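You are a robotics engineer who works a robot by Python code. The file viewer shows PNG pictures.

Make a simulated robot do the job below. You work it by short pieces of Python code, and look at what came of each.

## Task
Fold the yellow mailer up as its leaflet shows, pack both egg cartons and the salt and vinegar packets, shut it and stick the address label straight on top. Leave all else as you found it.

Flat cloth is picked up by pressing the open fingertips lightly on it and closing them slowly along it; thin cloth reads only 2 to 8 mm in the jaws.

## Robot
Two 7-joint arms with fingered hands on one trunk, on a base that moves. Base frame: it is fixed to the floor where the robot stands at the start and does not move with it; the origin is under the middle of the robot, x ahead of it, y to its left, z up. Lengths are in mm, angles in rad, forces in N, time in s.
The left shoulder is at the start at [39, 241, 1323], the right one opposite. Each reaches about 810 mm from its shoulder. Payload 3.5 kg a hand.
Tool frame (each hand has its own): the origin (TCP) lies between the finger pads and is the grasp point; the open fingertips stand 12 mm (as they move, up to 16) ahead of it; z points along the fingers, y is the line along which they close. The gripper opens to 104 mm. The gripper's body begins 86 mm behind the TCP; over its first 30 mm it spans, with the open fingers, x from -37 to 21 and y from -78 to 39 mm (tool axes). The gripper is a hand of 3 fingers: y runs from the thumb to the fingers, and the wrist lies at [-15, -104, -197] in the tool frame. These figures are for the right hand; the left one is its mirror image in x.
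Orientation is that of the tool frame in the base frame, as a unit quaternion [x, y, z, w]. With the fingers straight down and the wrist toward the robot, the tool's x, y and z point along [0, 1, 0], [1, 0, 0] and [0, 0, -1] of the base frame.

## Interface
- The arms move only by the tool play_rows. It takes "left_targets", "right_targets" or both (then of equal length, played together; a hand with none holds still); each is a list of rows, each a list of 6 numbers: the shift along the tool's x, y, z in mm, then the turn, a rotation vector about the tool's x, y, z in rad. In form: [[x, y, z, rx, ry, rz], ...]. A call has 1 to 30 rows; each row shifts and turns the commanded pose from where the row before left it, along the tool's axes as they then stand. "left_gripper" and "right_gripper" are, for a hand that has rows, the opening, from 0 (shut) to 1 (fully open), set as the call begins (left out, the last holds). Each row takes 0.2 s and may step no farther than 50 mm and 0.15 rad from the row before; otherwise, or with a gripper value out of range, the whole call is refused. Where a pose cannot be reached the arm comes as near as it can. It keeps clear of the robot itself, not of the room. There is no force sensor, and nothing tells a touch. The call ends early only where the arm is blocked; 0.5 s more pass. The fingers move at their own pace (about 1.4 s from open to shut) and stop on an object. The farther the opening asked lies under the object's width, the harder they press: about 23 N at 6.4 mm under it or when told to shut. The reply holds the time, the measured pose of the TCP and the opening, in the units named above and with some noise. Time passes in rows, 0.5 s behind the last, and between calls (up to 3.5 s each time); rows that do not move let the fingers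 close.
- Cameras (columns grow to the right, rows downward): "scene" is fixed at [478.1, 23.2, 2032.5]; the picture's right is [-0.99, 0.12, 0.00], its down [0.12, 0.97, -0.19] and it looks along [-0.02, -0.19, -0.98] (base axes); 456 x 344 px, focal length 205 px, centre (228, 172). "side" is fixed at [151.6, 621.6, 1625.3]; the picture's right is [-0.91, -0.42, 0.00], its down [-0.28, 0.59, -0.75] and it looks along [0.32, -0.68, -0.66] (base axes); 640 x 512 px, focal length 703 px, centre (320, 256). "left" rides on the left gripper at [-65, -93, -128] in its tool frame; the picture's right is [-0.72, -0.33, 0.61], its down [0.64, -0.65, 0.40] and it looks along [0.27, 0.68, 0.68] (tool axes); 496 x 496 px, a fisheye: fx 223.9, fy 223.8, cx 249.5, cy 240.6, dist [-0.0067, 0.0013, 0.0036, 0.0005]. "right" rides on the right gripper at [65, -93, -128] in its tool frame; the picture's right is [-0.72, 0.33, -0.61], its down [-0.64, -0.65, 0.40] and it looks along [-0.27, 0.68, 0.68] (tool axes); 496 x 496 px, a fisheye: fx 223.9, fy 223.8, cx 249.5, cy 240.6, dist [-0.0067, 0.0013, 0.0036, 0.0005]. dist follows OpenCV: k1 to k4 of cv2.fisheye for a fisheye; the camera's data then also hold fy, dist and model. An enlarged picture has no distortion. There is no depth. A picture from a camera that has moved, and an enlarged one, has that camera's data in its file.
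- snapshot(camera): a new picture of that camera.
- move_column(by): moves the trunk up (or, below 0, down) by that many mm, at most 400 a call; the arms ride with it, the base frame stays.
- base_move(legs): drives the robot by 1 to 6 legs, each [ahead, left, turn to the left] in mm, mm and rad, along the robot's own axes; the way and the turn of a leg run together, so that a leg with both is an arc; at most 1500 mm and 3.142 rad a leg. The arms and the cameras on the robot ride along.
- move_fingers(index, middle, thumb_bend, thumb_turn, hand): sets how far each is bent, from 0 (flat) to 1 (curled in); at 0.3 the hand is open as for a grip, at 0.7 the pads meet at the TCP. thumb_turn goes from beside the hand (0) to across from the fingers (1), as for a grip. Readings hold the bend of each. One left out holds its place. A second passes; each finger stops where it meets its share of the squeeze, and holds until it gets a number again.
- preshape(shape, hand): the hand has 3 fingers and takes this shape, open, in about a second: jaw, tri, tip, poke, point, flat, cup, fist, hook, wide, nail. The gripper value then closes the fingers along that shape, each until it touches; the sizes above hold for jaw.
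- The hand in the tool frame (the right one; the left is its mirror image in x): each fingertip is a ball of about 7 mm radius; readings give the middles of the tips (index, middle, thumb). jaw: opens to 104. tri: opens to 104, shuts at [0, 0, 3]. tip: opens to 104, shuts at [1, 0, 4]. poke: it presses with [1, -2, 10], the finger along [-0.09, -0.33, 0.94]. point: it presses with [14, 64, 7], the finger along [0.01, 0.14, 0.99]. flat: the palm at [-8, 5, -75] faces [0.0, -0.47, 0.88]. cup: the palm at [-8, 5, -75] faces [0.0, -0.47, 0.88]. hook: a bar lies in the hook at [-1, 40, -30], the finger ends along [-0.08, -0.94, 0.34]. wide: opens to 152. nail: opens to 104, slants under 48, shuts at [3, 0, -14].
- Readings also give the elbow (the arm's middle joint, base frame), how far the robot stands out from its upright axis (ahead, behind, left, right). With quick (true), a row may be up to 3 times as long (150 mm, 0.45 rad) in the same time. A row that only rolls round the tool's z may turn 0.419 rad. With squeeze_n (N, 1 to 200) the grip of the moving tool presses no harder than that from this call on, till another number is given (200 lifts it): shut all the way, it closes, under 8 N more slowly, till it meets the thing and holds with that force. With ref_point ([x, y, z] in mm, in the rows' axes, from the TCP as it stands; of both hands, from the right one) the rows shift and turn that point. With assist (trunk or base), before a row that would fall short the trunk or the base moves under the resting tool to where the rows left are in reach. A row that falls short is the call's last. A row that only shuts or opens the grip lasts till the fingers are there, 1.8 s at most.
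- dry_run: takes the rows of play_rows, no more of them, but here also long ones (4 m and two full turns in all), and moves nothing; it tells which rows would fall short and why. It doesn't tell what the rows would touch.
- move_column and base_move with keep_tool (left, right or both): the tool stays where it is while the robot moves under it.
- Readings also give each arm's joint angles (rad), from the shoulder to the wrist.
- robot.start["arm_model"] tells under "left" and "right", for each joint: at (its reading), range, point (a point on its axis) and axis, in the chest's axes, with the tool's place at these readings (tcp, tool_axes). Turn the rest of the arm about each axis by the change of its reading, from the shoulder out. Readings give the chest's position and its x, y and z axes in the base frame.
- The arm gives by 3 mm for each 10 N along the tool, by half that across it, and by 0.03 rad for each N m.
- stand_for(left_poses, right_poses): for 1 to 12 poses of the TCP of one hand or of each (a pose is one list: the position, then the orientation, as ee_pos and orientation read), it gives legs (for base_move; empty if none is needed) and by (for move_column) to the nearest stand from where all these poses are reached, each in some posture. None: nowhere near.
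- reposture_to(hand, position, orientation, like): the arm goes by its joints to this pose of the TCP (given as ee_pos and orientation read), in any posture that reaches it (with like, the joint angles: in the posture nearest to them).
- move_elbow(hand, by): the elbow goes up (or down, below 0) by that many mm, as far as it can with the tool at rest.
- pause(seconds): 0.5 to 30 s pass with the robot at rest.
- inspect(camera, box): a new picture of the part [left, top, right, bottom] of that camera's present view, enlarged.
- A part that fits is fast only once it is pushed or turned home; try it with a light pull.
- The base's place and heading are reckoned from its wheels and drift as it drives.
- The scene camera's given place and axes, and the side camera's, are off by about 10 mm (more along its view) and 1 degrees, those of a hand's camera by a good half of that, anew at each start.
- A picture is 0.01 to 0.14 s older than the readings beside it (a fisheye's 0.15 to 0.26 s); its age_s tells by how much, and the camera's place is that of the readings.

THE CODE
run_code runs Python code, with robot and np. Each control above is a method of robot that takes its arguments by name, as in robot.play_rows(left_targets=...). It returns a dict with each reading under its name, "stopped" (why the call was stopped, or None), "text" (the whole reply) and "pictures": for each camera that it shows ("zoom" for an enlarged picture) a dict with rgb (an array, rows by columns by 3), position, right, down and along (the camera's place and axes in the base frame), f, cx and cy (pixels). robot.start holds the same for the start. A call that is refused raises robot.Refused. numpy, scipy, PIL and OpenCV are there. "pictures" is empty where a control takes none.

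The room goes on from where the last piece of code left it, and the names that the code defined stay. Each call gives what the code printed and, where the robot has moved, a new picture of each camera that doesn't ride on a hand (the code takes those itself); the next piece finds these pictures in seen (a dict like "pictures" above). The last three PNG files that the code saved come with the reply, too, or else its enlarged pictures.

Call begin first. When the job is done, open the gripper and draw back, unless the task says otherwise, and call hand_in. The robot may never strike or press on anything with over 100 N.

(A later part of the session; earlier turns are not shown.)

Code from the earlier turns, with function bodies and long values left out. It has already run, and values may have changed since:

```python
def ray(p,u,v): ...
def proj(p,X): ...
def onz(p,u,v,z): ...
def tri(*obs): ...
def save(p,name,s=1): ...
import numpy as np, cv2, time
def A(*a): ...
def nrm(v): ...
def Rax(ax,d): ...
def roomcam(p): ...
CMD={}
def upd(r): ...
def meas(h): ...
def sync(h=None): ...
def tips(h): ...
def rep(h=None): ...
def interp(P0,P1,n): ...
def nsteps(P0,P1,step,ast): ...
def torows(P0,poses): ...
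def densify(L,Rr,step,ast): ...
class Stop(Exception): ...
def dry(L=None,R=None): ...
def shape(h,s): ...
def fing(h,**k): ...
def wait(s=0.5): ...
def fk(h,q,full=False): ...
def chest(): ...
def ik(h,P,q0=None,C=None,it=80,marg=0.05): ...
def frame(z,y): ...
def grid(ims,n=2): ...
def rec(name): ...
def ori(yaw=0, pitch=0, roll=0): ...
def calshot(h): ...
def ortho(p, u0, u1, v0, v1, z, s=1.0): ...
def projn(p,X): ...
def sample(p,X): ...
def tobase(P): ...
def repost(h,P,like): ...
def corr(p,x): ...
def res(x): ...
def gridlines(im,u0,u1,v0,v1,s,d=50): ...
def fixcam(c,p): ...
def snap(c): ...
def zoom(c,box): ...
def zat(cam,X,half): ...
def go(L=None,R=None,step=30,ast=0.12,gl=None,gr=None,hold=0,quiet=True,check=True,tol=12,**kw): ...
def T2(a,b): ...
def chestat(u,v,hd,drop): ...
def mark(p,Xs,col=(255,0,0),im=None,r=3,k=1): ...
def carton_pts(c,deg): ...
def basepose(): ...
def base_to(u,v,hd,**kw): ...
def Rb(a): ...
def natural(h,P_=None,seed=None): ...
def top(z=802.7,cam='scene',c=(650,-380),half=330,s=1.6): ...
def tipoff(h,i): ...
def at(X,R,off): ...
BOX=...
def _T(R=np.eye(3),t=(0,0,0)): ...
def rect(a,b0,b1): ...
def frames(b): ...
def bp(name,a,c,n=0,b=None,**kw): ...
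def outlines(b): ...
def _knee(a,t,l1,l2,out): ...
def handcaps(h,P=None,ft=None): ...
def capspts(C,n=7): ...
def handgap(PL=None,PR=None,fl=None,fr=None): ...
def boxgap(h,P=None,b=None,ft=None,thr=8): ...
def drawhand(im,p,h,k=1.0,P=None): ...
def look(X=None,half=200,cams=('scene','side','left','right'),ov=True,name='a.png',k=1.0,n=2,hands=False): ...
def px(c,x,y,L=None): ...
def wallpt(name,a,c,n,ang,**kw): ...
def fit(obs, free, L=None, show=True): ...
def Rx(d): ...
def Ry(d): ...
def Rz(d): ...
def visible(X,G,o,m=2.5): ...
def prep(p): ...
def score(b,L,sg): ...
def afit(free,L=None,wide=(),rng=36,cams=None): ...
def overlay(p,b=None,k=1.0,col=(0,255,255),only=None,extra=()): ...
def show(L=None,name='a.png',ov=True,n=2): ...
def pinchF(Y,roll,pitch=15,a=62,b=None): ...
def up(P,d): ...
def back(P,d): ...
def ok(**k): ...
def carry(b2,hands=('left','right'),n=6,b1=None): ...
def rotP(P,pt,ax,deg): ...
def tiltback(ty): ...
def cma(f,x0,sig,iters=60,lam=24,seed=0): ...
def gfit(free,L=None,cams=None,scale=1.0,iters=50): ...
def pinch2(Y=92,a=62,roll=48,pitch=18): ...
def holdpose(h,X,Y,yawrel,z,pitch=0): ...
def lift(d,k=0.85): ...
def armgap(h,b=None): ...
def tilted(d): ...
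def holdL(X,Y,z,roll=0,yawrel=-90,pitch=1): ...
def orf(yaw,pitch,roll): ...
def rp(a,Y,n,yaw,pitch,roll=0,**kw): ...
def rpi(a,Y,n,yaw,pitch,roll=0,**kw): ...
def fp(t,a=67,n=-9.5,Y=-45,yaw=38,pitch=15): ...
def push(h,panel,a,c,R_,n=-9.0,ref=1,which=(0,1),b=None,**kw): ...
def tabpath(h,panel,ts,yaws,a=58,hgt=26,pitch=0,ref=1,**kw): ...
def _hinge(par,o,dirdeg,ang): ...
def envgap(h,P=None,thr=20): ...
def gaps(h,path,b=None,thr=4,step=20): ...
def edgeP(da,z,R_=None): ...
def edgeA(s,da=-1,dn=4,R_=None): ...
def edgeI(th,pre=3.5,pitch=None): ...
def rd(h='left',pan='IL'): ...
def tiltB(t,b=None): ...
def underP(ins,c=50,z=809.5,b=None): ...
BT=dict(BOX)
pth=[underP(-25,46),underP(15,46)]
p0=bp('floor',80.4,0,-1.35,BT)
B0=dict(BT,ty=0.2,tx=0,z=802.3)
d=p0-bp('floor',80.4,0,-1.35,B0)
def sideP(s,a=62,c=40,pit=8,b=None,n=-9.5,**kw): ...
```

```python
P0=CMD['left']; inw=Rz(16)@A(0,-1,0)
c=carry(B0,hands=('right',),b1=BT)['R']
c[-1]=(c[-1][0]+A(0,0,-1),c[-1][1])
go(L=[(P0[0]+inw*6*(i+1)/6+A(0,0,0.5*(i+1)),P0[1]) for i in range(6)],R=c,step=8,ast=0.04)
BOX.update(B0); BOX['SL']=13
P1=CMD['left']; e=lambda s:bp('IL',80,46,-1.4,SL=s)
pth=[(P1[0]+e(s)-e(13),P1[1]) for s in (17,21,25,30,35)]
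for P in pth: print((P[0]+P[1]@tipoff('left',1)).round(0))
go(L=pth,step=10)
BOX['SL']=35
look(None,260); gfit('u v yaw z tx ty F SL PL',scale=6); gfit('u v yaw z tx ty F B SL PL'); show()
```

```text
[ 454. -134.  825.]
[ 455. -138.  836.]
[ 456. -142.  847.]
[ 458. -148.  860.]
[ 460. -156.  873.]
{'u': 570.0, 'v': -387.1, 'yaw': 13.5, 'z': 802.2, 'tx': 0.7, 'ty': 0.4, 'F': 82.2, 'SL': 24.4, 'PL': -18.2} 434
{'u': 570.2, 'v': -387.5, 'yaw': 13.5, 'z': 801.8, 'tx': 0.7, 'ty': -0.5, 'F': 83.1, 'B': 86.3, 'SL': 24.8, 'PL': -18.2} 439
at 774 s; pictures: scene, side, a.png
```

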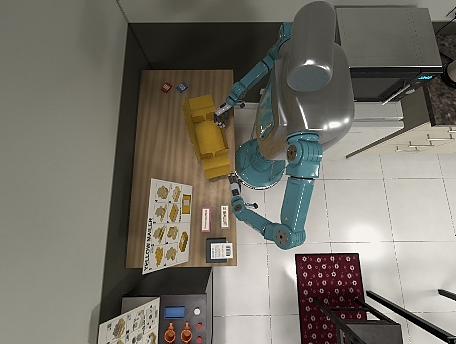

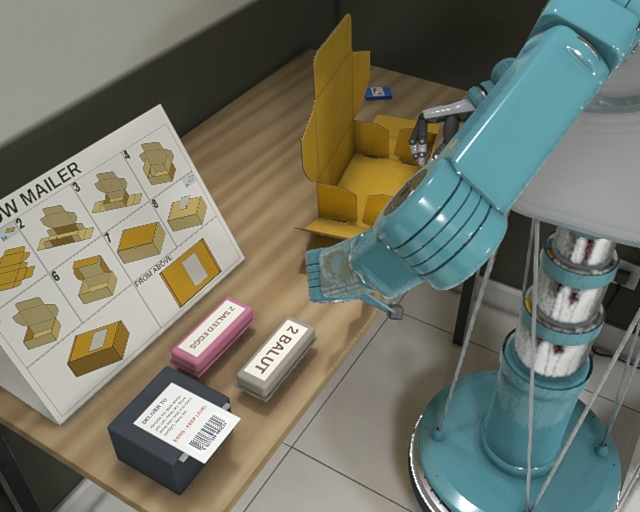

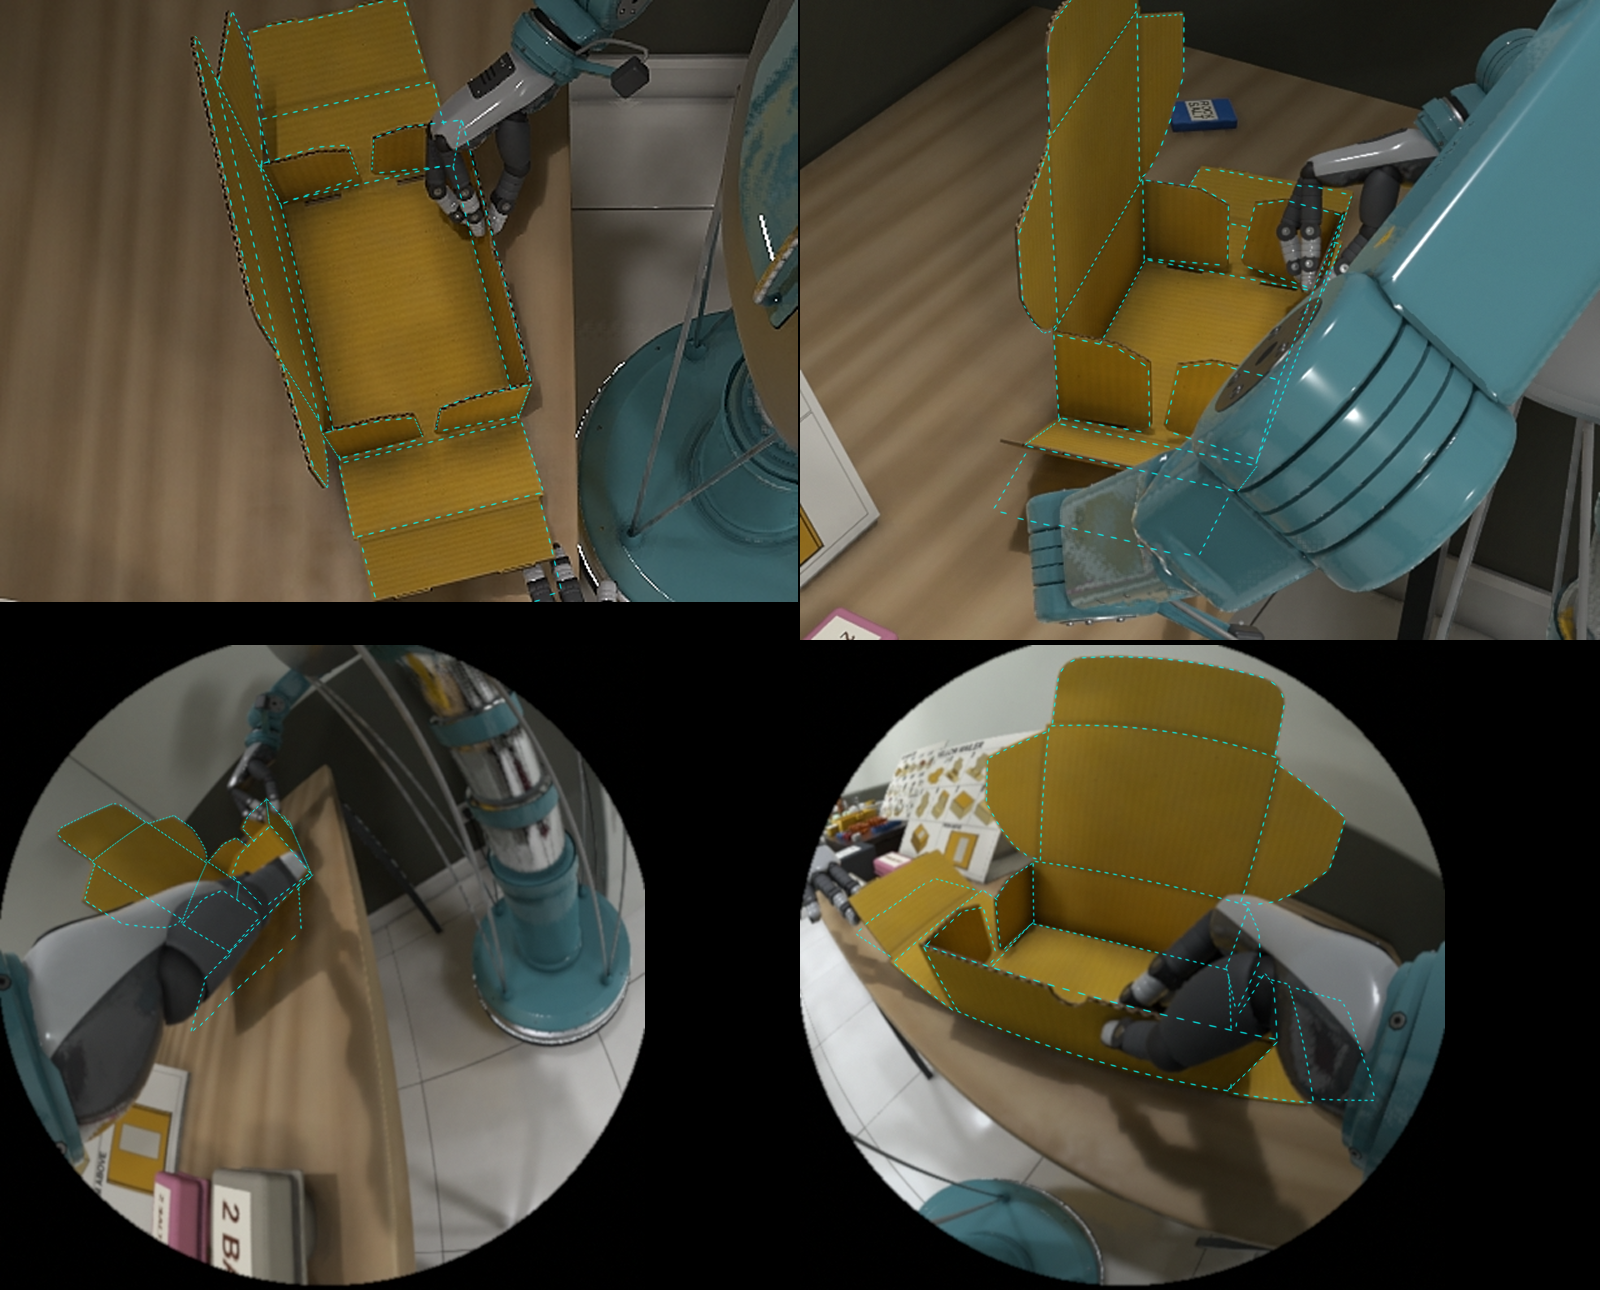

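```python
BOX.update(PL=10,IL=10,z=801.8,ty=0,tx=0)
gfit('SL PL IL',scale=8); 
BOX.update(PL=(BOX['PL']+BOX['IL'])/2,IL=(BOX['PL']+BOX['IL'])/2); gfit('SL PL',scale=3)
G=np.linalg.inv(frames(BOX)['IL']); print([(G@np.r_[t,1])[:3].round(0) for t in tips('left')])
P1=CMD['left']; s0=BOX['SL']; e=lambda s:bp('IL',70,50,-1.4,SL=s)
pth=[(P1[0]+e(s0+d)-e(s0)+Rz(13.5)@A(d*0.5,0,0),P1[1]) for d in (4,8,12,16,20)]
go(L=pth,step=10)
BOX['SL']=s0+15
look(bp('SL',40,0,0),200); gfit('u v yaw SL PL',scale=8); gfit('u v yaw F B SL PL'); show()
```

```text
{'SL': 21.1, 'PL': 38.3, 'IL': -14.4} 415
{'SL': 26.3, 'PL': 4.7} 424
[array([ 64.,  76., -13.]), array([ 54.,  53., -10.]), array([105., 108., -29.])]
{'u': 570.9, 'v': -391.6, 'yaw': 11.0, 'SL': 47.9, 'PL': 8.0} 327
{'u': 573.9, 'v': -391.2, 'yaw': 11.5, 'F': 81.5, 'B': 87.0, 'SL': 49.2, 'PL': 4.1} 354
at 777 s; pictures: scene, side, a.png
```

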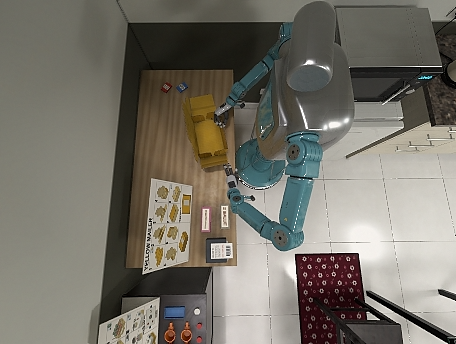

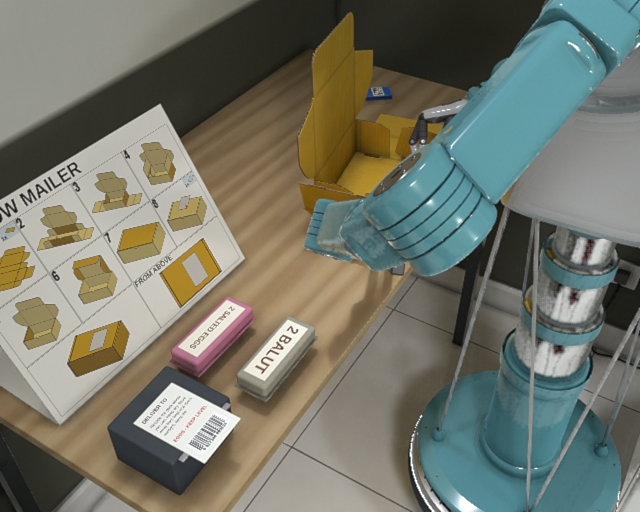

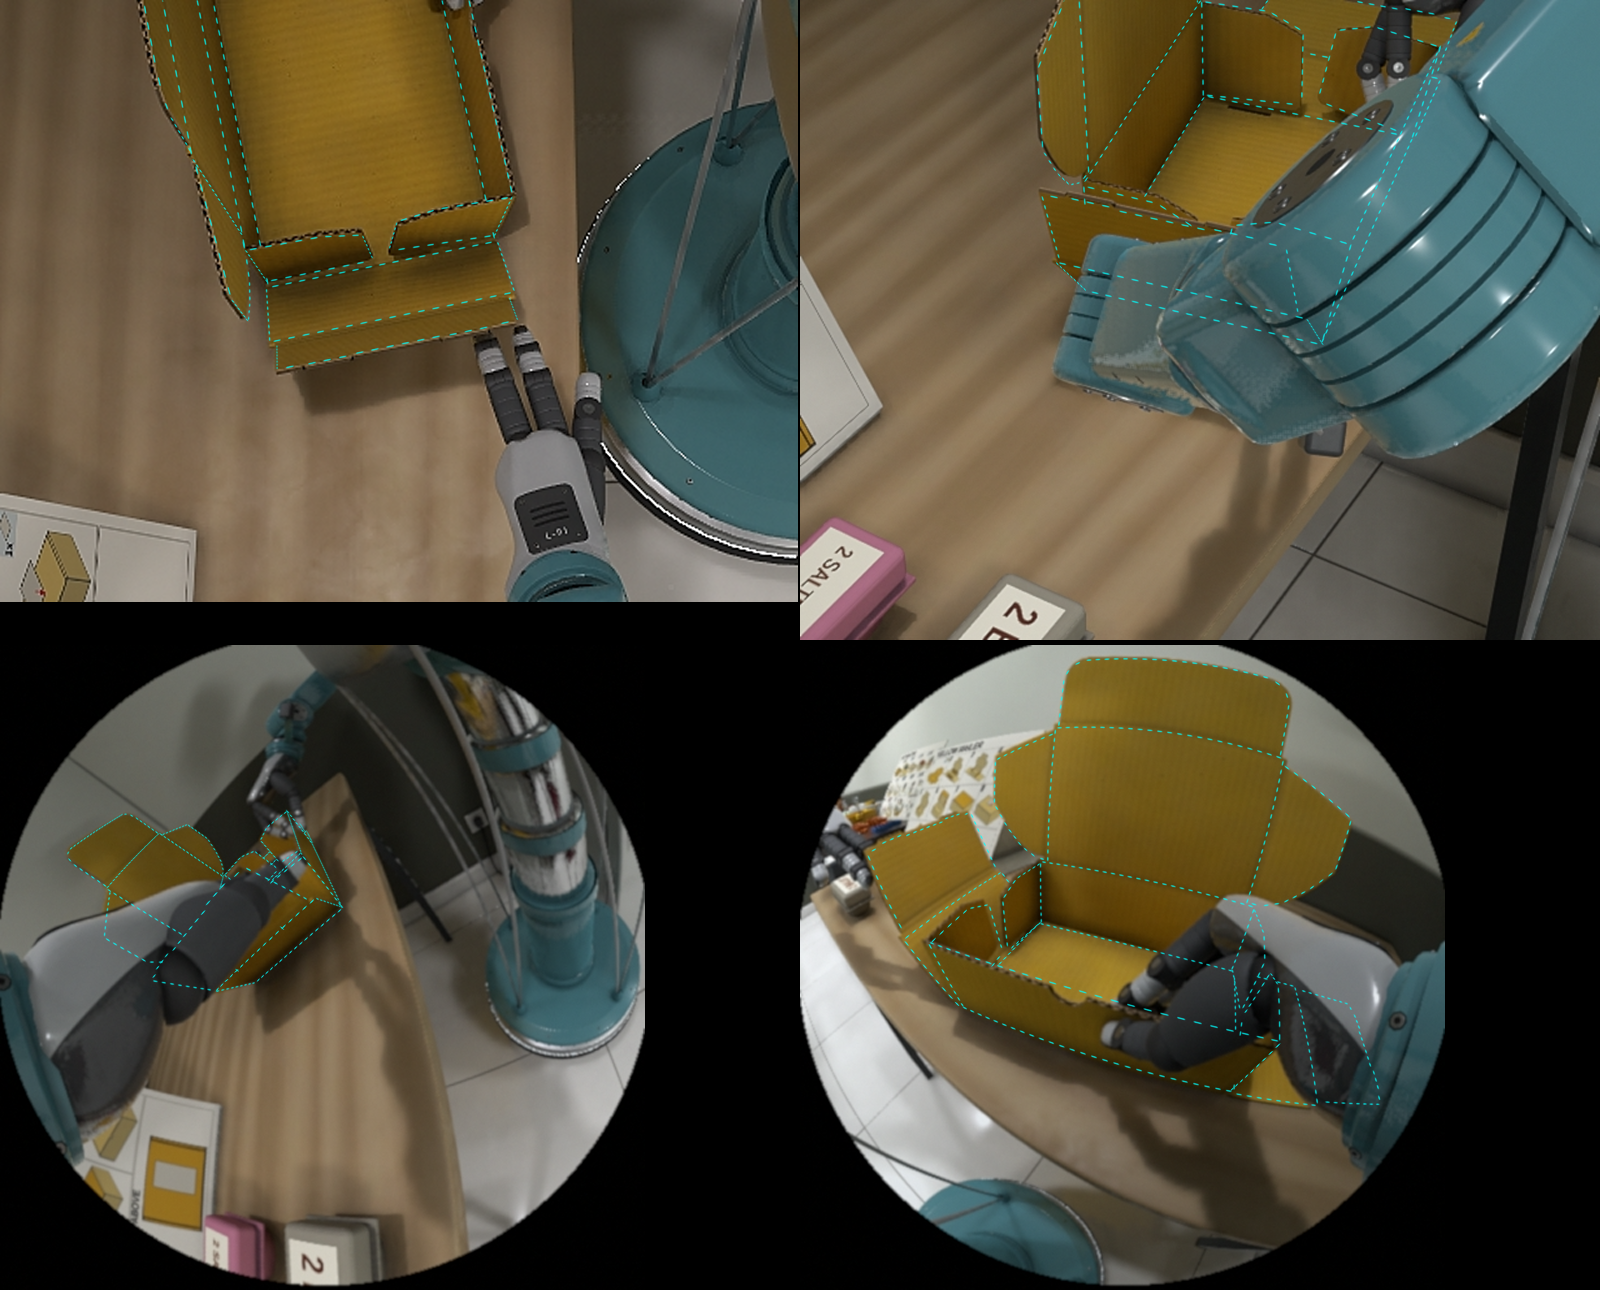

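```python
P1=CMD['left']; s0=BOX['SL']
pth=[(P1[0]+e(s0-d)-e(s0),P1[1]) for d in (8,16,24)]
pth.append((pth[-1][0]+Rz(BOX['yaw'])@A(0,35,-5),P1[1]))
print(gaps('left',pth,dict(BOX,SL=32)))
go(L=pth,step=12)
go(R=CMD['right'],gr=0.4,hold=5)
Rb_=Rz(BOX['yaw']); P=CMD['right']
go(R=[(P[0]+Rb_@A(-8,-5,32),P[1]),(P[0]+Rb_@A(10,-15,80),P[1])],step=15)
BOX['SL']=30
look(None,260); gfit('u v yaw SL PL F',scale=8); gfit('u v yaw F B SL PL FL FR BL BR'); show()
H=holdL(2,-40,806.5,-6,86,1); print(gaps('right',[up(H,130),H]),ok(R=[up(H,130),H]))
```

```text
{('IL', 'index2'): -3, ('IL', 'middle2'): -7}
{'u': 572.8, 'v': -389.9, 'yaw': 11.9, 'SL': 22.6, 'PL': -10.3, 'F': 81.4} 529
{'u': 573.7, 'v': -390.4, 'yaw': 11.8, 'F': 80.9, 'B': 87.4, 'SL': 21.2, 'PL': -7.7, 'FL': 90.7, 'FR': 86.3, 'BL': 88.3, 'BR': 86.3} 528
{('floor', 'index2'): -8, ('table', 'index2'): -5} ok
at 783 s; pictures: scene, side, a.png
```

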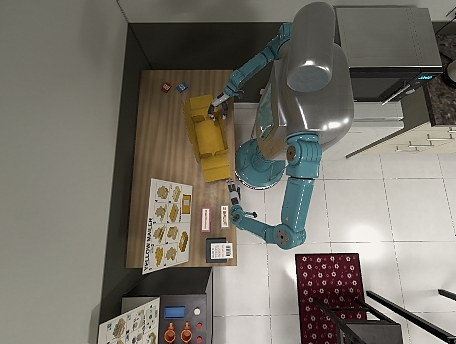

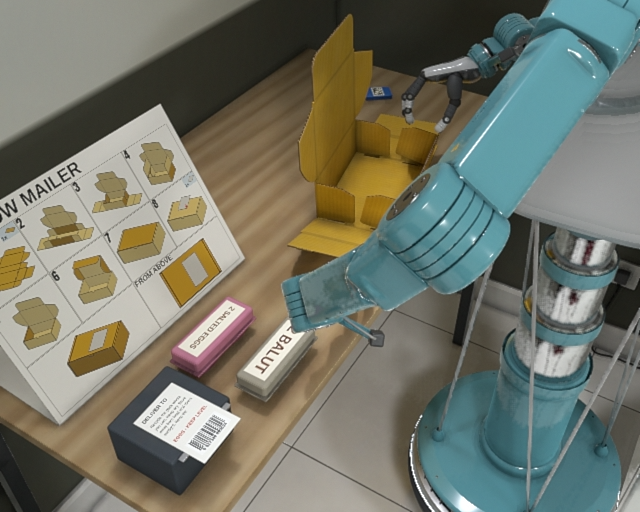

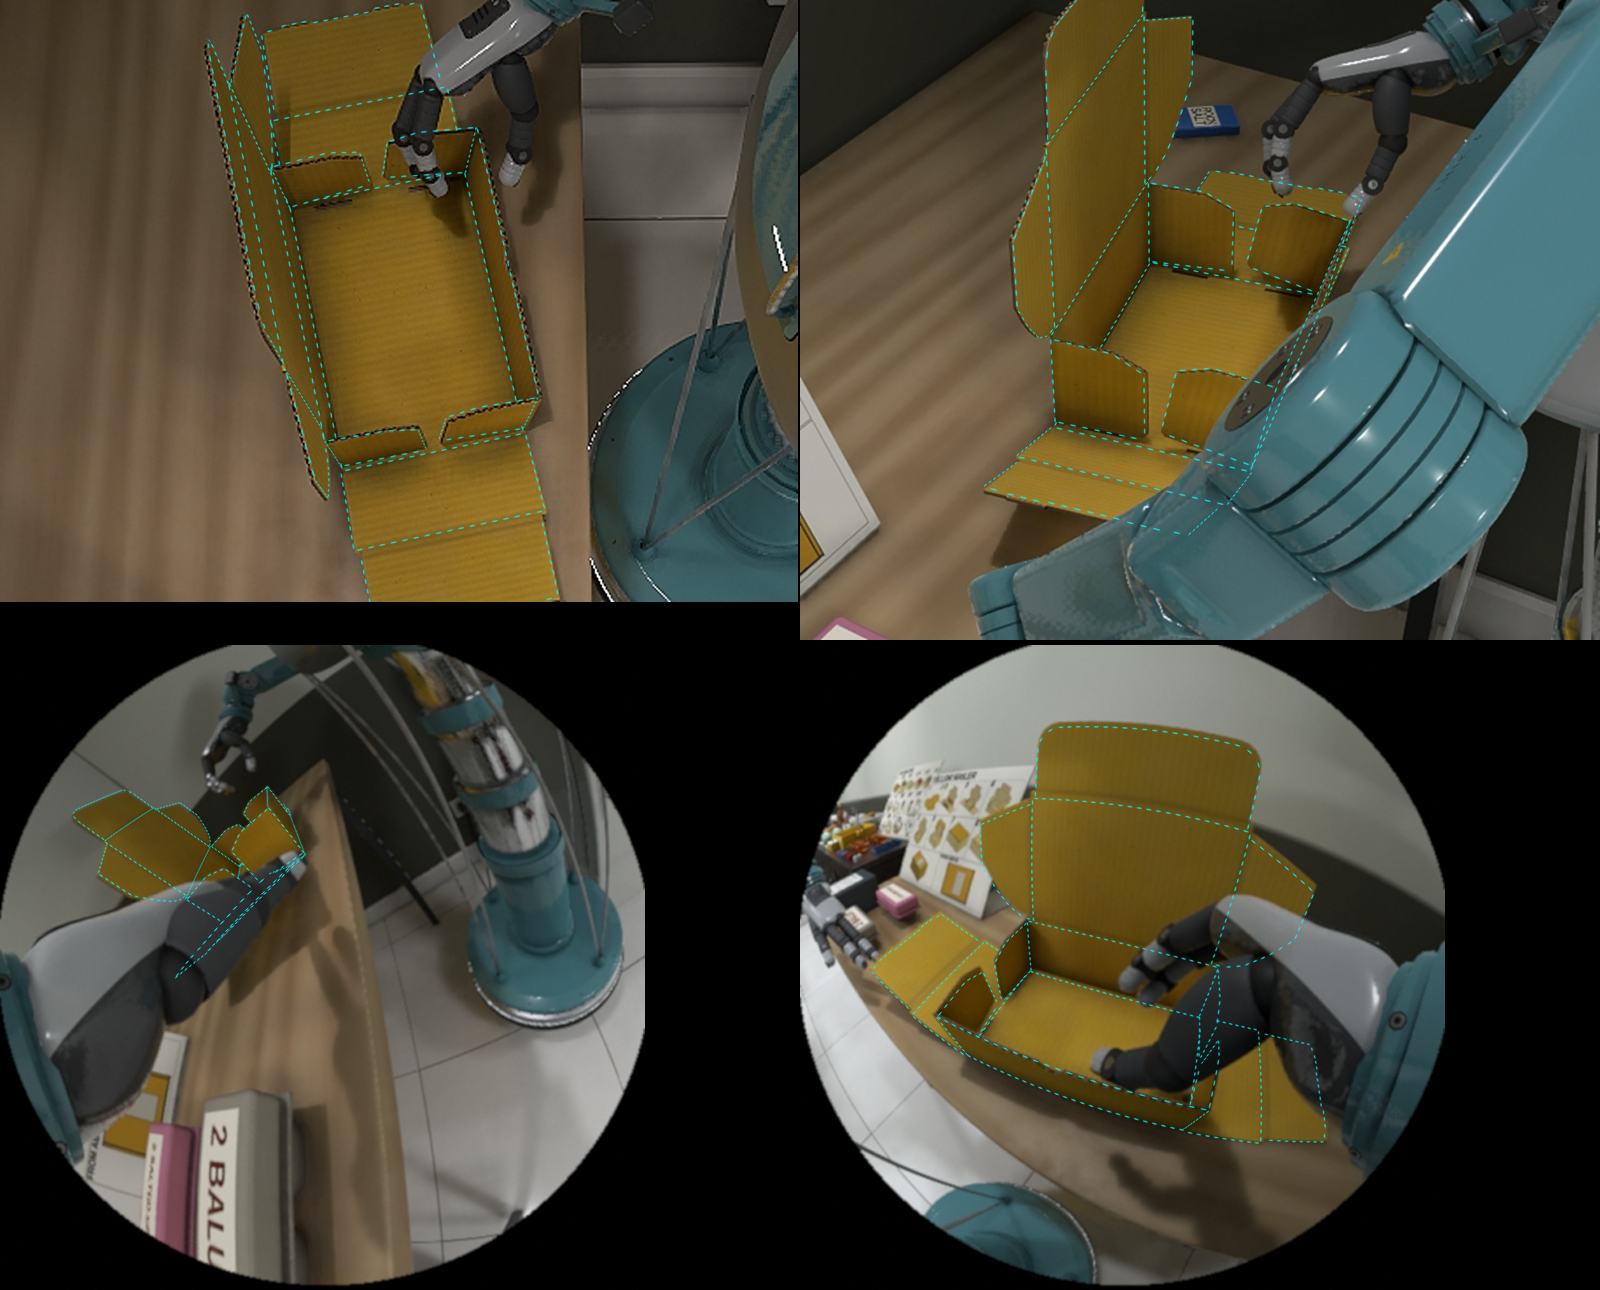

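```python
BOX.update(PL=2,IL=2,SL=21.5)
go(R=up(H,135),step=25,gr=0.9,squeeze_n=200,hold=3)
print(gaps('right',[H]))
go(R=up(H,20),step=20); go(R=H,step=5)
Rf=ori(BOX['yaw']-90,8)
def tipP(Y,z,X=10,R_=None,h='left'):
    p=bp('floor',X,Y); return at(A(p[0],p[1],z),Rf if R_ is None else R_,tipoff(h,1))
for d in (190,150,110,95): print(d,boxgap('left',tipP(124.5+d,811)),envgap('left',tipP(124.5+d,811)))
for s in (28,35,45,60,75,88):
    P=push('left','SL',74,-10,Rf,n=-9,SL=s); print(s,(P[0]+P[1]@tipoff('left',1)).round(0),boxgap('left',P,dict(BOX,SL=s)),envgap('left',P))
print(bp('SL',74,-10,0),bp('floor',10,200))
```

```text
{('floor', 'thumb'): -10, ('table', 'thumb'): -7}
190 [('table', 'middle2', 3)] [('balut', 'thenar', -12)]
150 [('table', 'middle2', 3)] [('balut', 'thenar', 0)]
110 [('IL', 'index1', 1), ('table', 'middle2', 3)] []
95 [('IL', 'index1', -5), ('table', 'middle2', 3)] []
28 [ 543. -197.  825.] [('SL', 'index2', 0), ('PL', 'middle2', -2), ('IL', 'index1', -11)] []
35 [ 544. -201.  835.] [('SL', 'index2', 0), ('PL', 'index2', -1), ('IL', 'index1', -8)] []
45 [ 546. -208.  847.] [('SL', 'index2', 0), ('PL', 'index2', 0), ('IL', 'middle1', -1)] []
60 [ 549. -223.  861.] [('SL', 'middle2', 0), ('PL', 'middle2', 1), ('IL', 'index2', 3)] []
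75 [ 552. -239.  871.] [('SL', 'middle2', 0), ('PL', 'middle2', 3), ('IL', 'index2', 6)] []
88 [ 556. -255.  875.] [('BL', 'middle2', 4), ('SL', 'middle2', 0), ('PL', 'middle2', 3)] []
[ 543.95 -199.09  828.92] [ 542.59 -192.58  801.8 ]
at 790 s; pictures: scene, side
```

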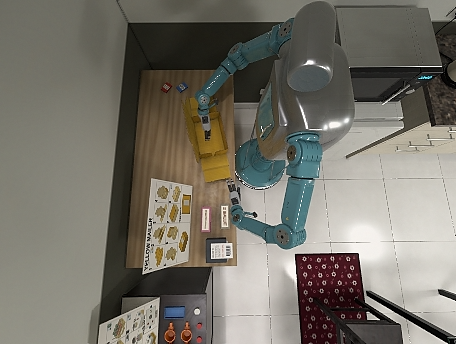

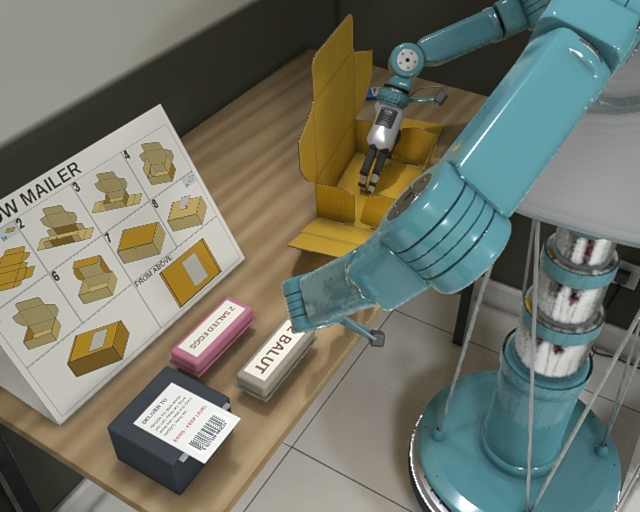

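```python
print(tips('left').round(0))
p1=[tipP(124.5+195,862),tipP(124.5+175,842),tipP(124.5+108,812)]
print(gaps('left',p1))
p2=[tipP(124.5+92,818)]+[push('left','SL',a,-10,Rf,n=-9,SL=s) for a,s in ((80,32),(76,38),(74,45),(73,52),(72,60),(72,68),(72,75),(72,82),(72,87))]
g=gaps('left',p1)
if all(v>0 for v in g.values()):
    go(L=p1,step=15); go(L=p2,step=10)
    BOX['SL']=87
    look(bp('SL',60,0,0),170); gfit('u v yaw SL PL',scale=8); gfit('u v yaw F B SL PL'); show()
```

```text
[[ 439. -107.  865.]
 [ 462. -108.  857.]
 [ 398.  -75.  881.]]
{('balut', 'thenar'): 18, ('IL', 'index1'): -1}
at 790 s; pictures: none, as the robot has not moved
```

```python
go(L=p1,step=15); go(L=p2,step=10)
BOX['SL']=87
look(bp('SL',60,0,0),170); gfit('u v yaw SL PL',scale=8); gfit('u v yaw F B SL PL'); show()
```

```text
{'u': 573.1, 'v': -386.7, 'yaw': 12.1, 'SL': 94.0, 'PL': -3.0} 336
{'u': 572.1, 'v': -386.8, 'yaw': 12.1, 'F': 81.8, 'B': 87.2, 'SL': 94.0, 'PL': -5.1} 336
at 796 s; pictures: scene, side, a.png
```

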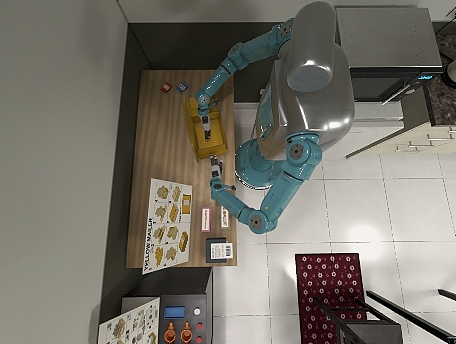

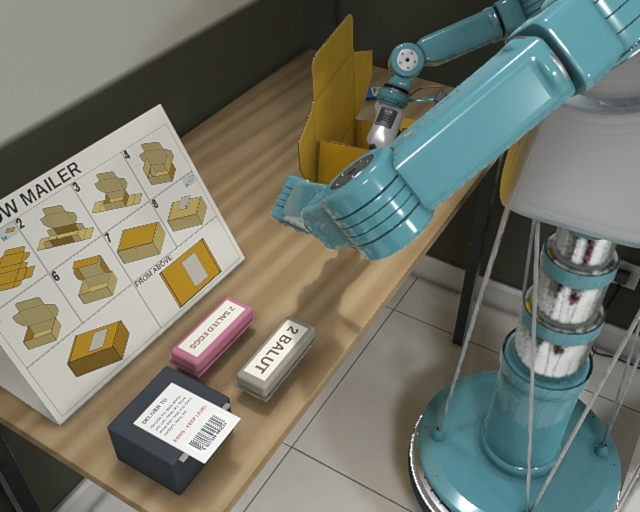

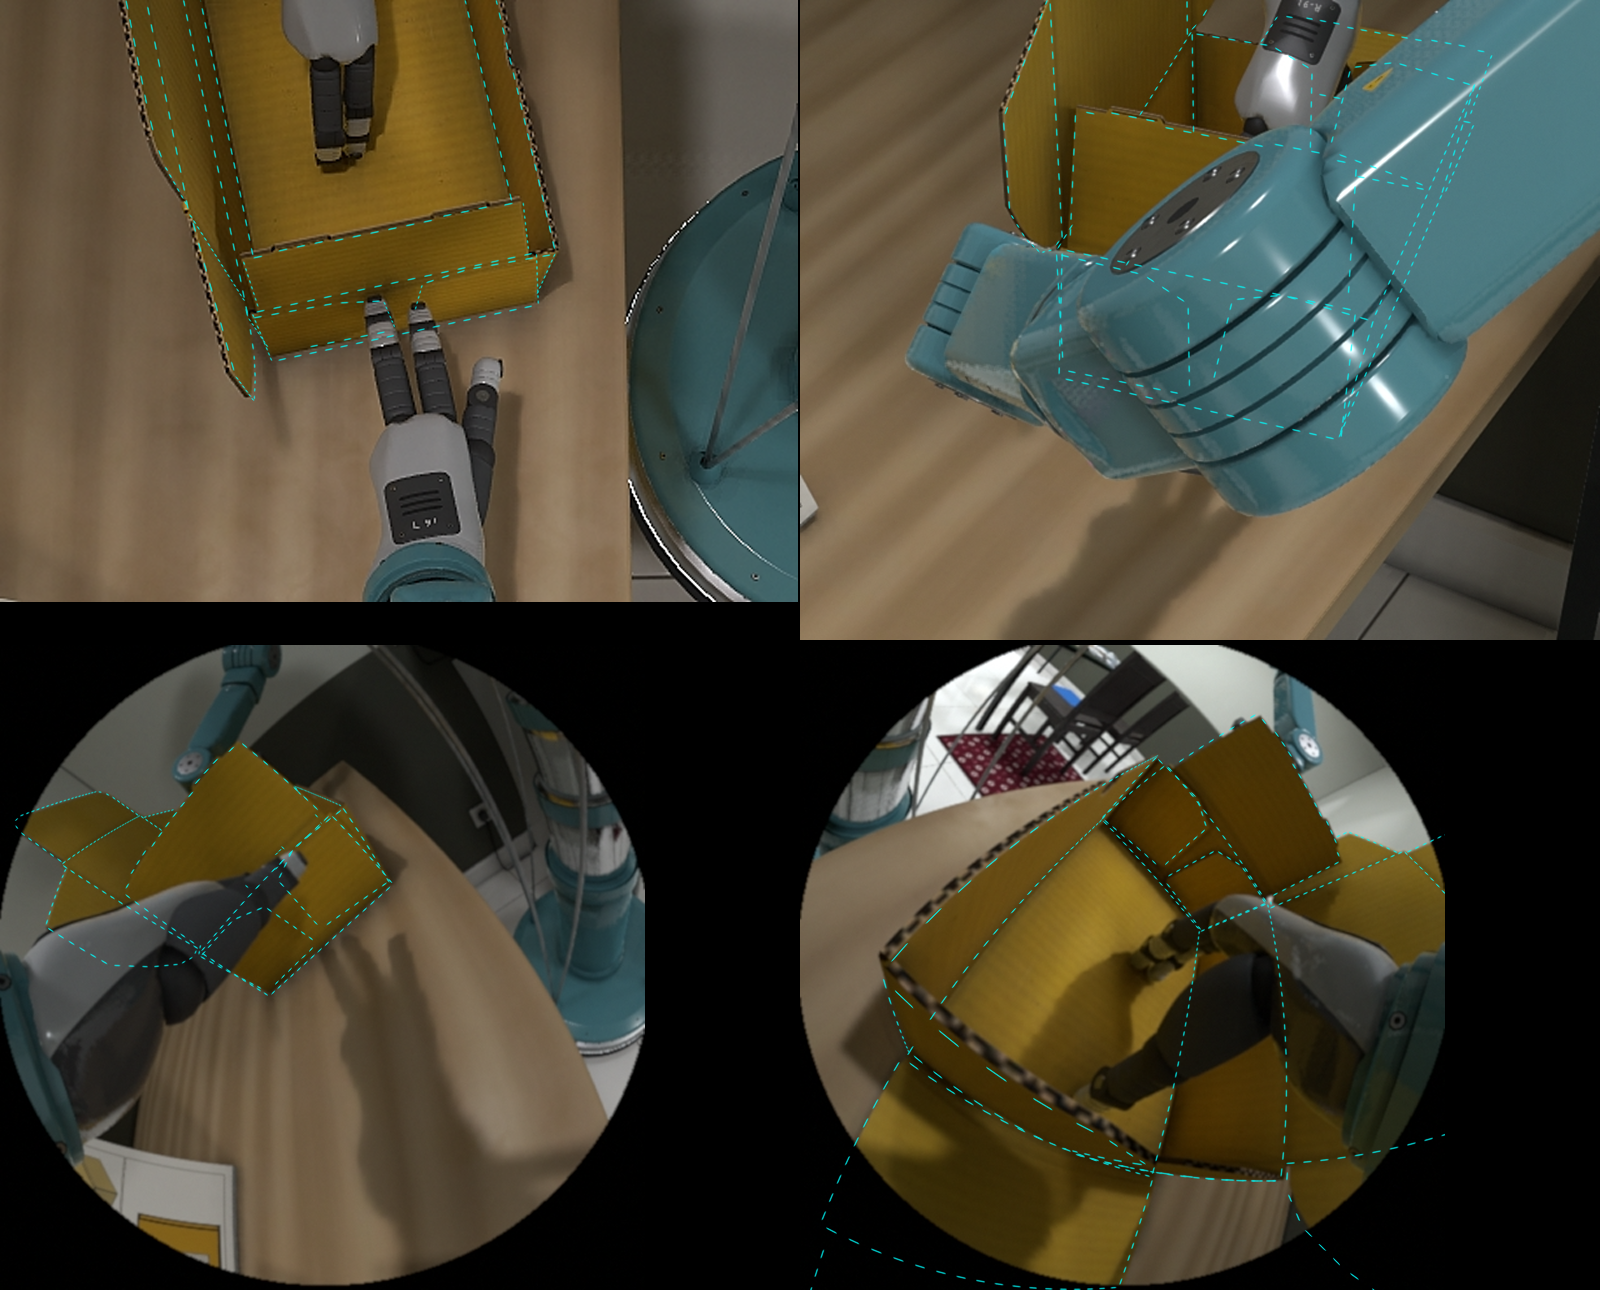

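```python
BOX.update(SL=90,PL=0,IL=0); gfit('u v yaw F B'); 
print(tips('left').round(0), (np.linalg.inv(frames(BOX)['SL'])@np.r_[tips('left')[1],1]).round(1))
print(tips('right').round(0),[ (np.linalg.inv(frames(BOX)['floor'])@np.r_[t,1])[:3].round(0) for t in tips('right')])
def rollP(phi,a=52,s=89,c=-10,pit=None,h='left',n=-9):
    sd='L' if h=='left' else 'R'; kw={'S'+sd:s,'P'+sd:(phi-s)/2,'I'+sd:(phi-s)/2}
    pit=np.interp(phi,[90,150,235],[8,8,-22]) if pit is None else pit
    R_=ori(BOX['yaw']+(-90 if h=='left' else 90),pit)
    return push(h,'I'+sd,a,c if h=='left' else -c,R_,n=n,**kw),dict(BOX,**kw)
for phi in (90,110,130,150,170,185,200,215,230):
    P,b=rollP(phi); print(phi,ok(L=P),boxgap('left',P,b),'R:',boxgap('right',CMD['right'],b,thr=12),handgap(P,CMD['right']))
```

```text
{'u': 572.3, 'v': -387.2, 'yaw': 12.1, 'F': 81.6, 'B': 87.2} 301
[[ 530. -250.  883.]
 [ 553. -255.  878.]
 [ 491. -215.  899.]] [76.6 -9.  -8.8  1. ]
[[ 575. -376.  810.]
 [ 592. -373.  811.]
 [ 595. -481.  810.]] [array([ 5., 10.,  8.]), array([22., 10., 10.]), array([  3., -97.,   8.])]
90 ok [('IL', 'middle2', 0)] R: [('floor', 'index2', -8), ('FR', 'thenar', 11), ('table', 'index2', -5)] (128, 'middle2', 'middle1')
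110 ok [('IL', 'middle2', 0)] R: [('floor', 'index2', -8), ('FR', 'thenar', 11), ('table', 'index2', -5)] (113, 'middle2', 'middle1')
130 ok [('IL', 'middle2', 0)] R: [('floor', 'index2', -8), ('FR', 'thenar', 11), ('table', 'index2', -5)] (96, 'middle2', 'middle1')
150 ok [('IL', 'middle2', 0)] R: [('floor', 'index2', -8), ('FR', 'thenar', 11), ('table', 'index2', -5)] (76, 'middle2', 'middle1')
170 ok [('IL', 'middle2', 0)] R: [('floor', 'index2', -8), ('FR', 'thenar', 11), ('table', 'index2', -5)] (57, 'middle2', 'middle1')
185 ok [('IL', 'middle2', 0)] R: [('floor', 'index2', -8), ('FR', 'thenar', 11), ('table', 'index2', -5)] (45, 'middle2', 'middle1')
200 ok [('IL', 'middle2', 0)] R: [('floor', 'index2', -8), ('FR', 'thenar', 11), ('table', 'index2', -5)] (37, 'middle2', 'middle1')
215 ok [('IL', 'middle2', 0)] R: [('floor', 'index2', -8), ('FR', 'thenar', 11), ('table', 'index2', -5)] (35, 'middle2', 'middle1')
230 ok [('FL', 'thumb', 2), ('SL', 'thumb', 6), ('PL', 'thumb', 0), ('IL', 'middle2', 0)] R: [('floor', 'index2', -8), ('FR', 'thenar', 11), ('table', 'index2', -5)] (41, 'middle2', 'middle1')
at 796 s; pictures: scene, side
```

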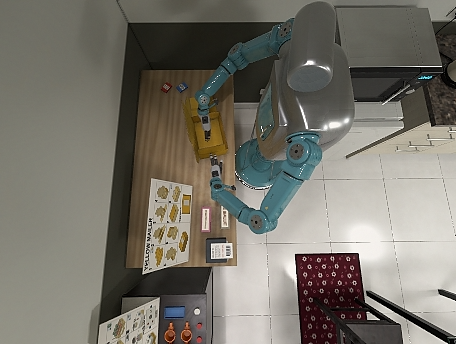

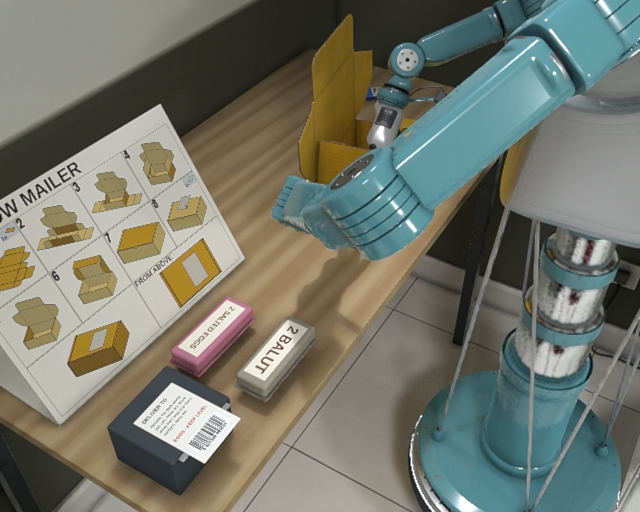

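```python
aa=lambda phi:np.interp(phi,[90,150,220],[58,50,46])
p=[push('left','SL',a,-10,Rf,n=-10,SL=84,PL=0,IL=0) for a in (80,110,148)]
p+=[rollP(phi,a=aa(phi))[0] for phi in range(90,181,10)]
go(L=p,step=12)
BOX.update(SL=89,PL=45,IL=45)
look(bp('SL',70,0,0),130); gfit('SL PL IL',scale=6); gfit('u v yaw F B SL PL IL FL BL'); show()
```

```text
{'SL': 91.9, 'PL': 61.8, 'IL': 12.2} 307
{'u': 571.4, 'v': -388.3, 'yaw': 11.5, 'F': 82.8, 'B': 87.2, 'SL': 91.4, 'PL': 61.2, 'IL': 13.7, 'FL': 86.3, 'BL': 87.7} 332
at 801 s; pictures: scene, side, a.png
```

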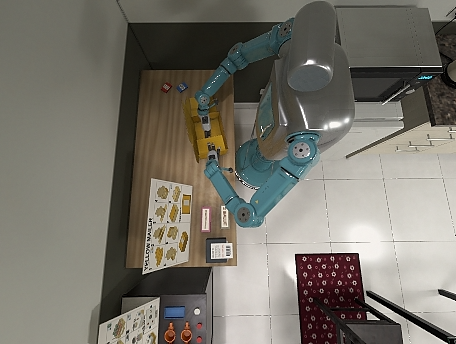

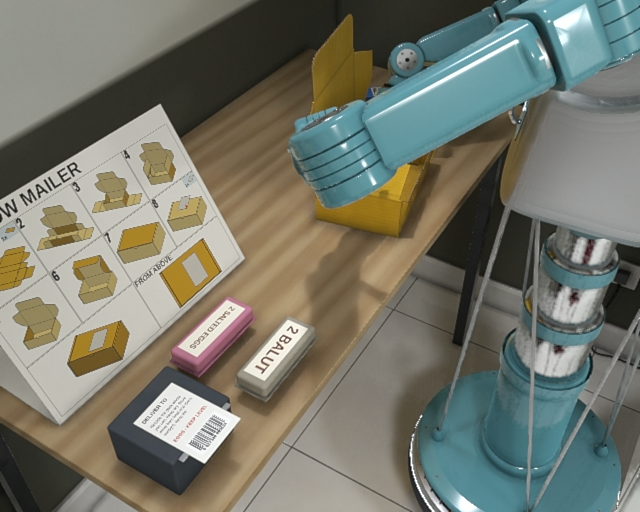

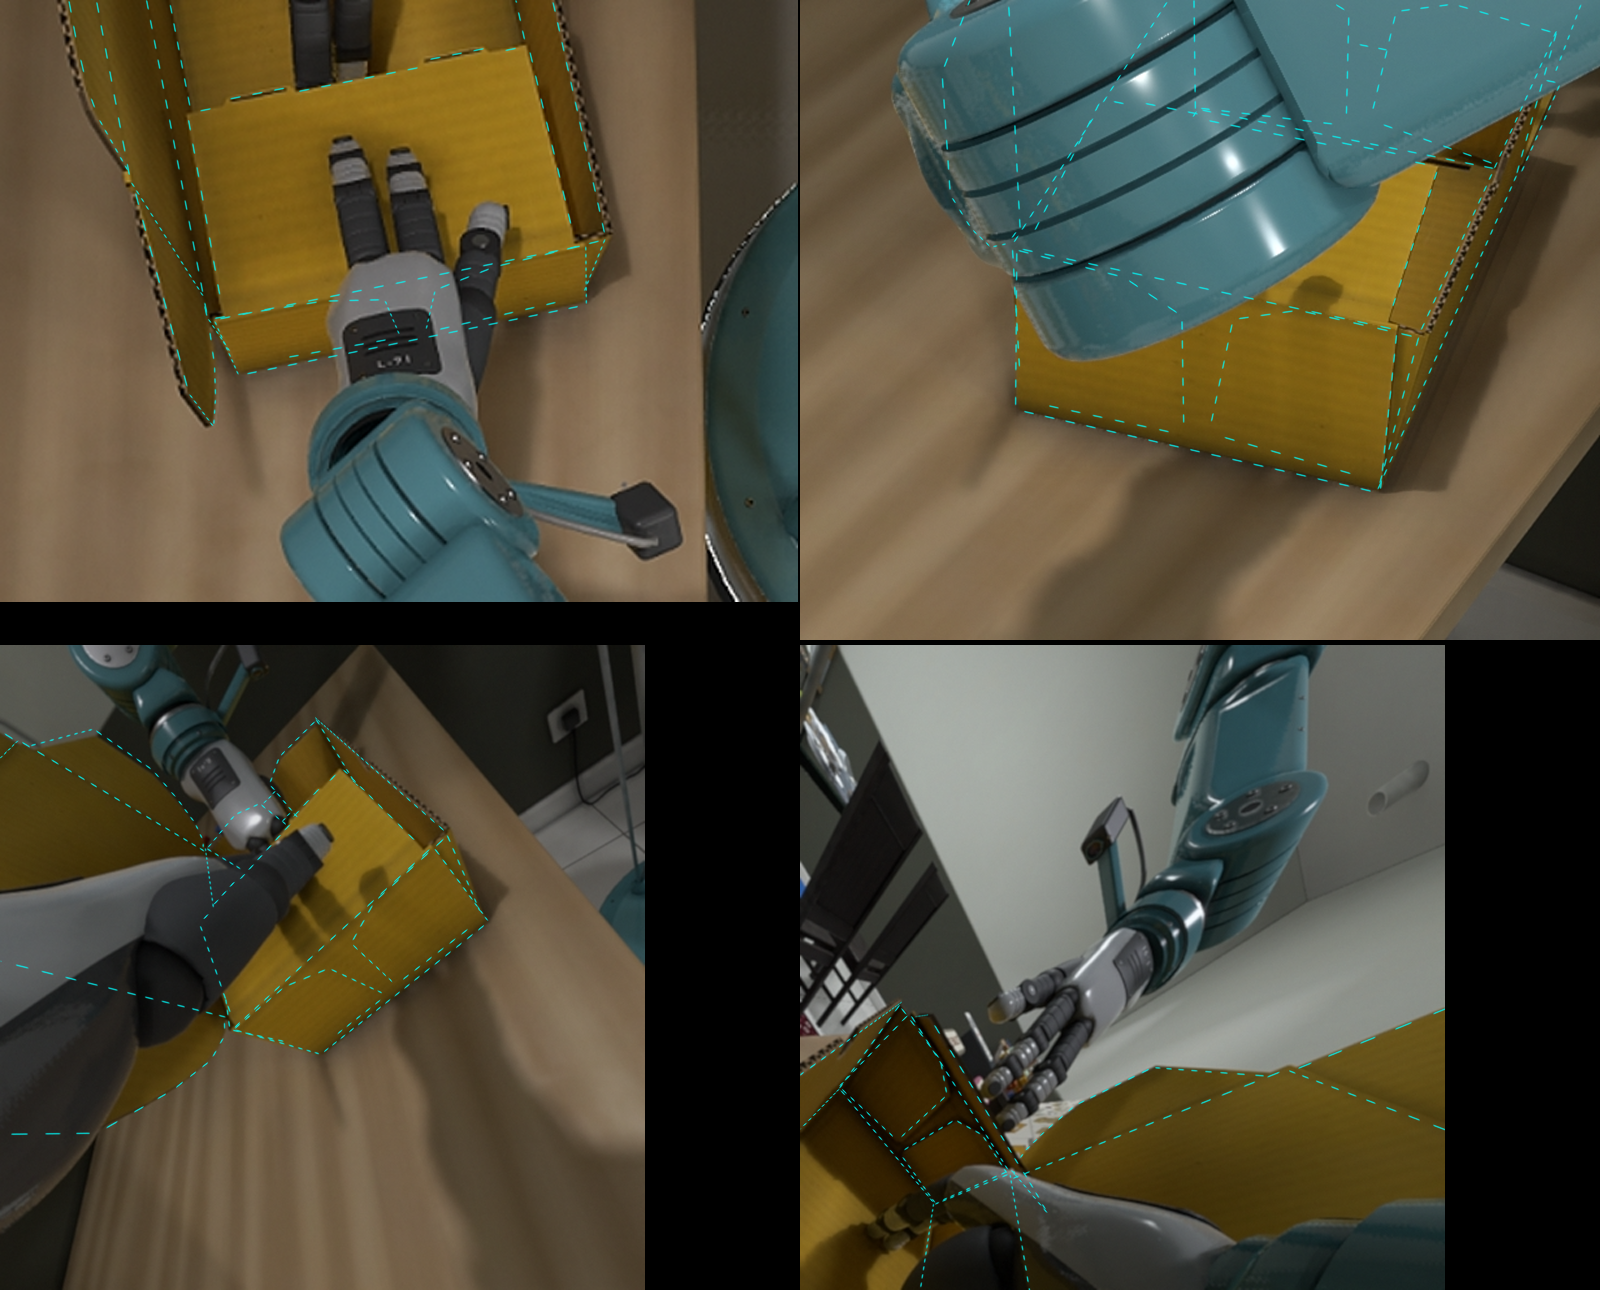

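```python
def inP(h,pan,i): return (np.linalg.inv(frames(BOX)[pan])@np.r_[tips(h)[i],1])[:3].round(1)
print([inP('left','IL',i) for i in range(3)])
def rollP(phi,a=52,s=90,c=-10,pit=None,h='left',n=-9):
    sd='L' if h=='left' else 'R'; p=np.interp(phi,[90,166,200,230,270],[0,61,78,86,90]); kw={'S'+sd:s,'P'+sd:p,'I'+sd:phi-s-p}
    pit=np.interp(phi,[90,150,235],[8,8,-22]) if pit is None else pit
    R_=ori(BOX['yaw']+(-90 if h=='left' else 90),pit)
    return push(h,'I'+sd,a,c if h=='left' else -c,R_,n=n,**kw),dict(BOX,**kw)
a0=inP('left','IL',1)[0]
for phi in (175,190,205,215):
    P,b=rollP(phi,a=a0-(phi-166)*0.08); print(phi,(P[0]-CMD['left'][0]).round(0),boxgap('left',P,b),boxgap('right',CMD['right'],b,thr=10))
go(L=[rollP(phi,a=a0-(phi-166)*0.08)[0] for phi in (175,185,195,205,215)],step=8)
BOX.update(SL=90,PL=82,IL=43)
look(bp('SL',70,0,0),130); gfit('SL PL IL',scale=6); gfit('u v yaw F B SL PL IL'); show(); print([inP('left','IL',i) for i in range(3)])
```

```text
[array([ 36.6,  13.4, -10.4]), array([46.7, -9. , -5.4]), array([  4.4,  44.5, -42.7])]
175 [-0.  2. -5.] [('IL', 'middle2', 0)] [('floor', 'index2', -9), ('table', 'index2', -6)]
190 [-0.  2. -8.] [('IL', 'middle2', 0)] [('floor', 'index2', -9), ('table', 'index2', -6)]
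205 [-1.  5. -9.] [('IL', 'index2', 0)] [('floor', 'index2', -9), ('table', 'index2', -6)]
215 [-1.  7. -8.] [('IL', 'index2', 0)] [('floor', 'index2', -9), ('table', 'index2', -6)]
{'SL': 92.9, 'PL': -63.8, 'IL': 184.9} 278
{'u': 571.6, 'v': -387.8, 'yaw': 11.7, 'F': 84.9, 'B': 87.0, 'SL': 94.8, 'PL': -73.3, 'IL': 184.2} 316
[array([39.5, 13.6, -7.6]), array([49.3, -8.1, -4.2]), array([ -4.3,  44.2, -21.2])]
at 802 s; pictures: scene, side, a.png
```

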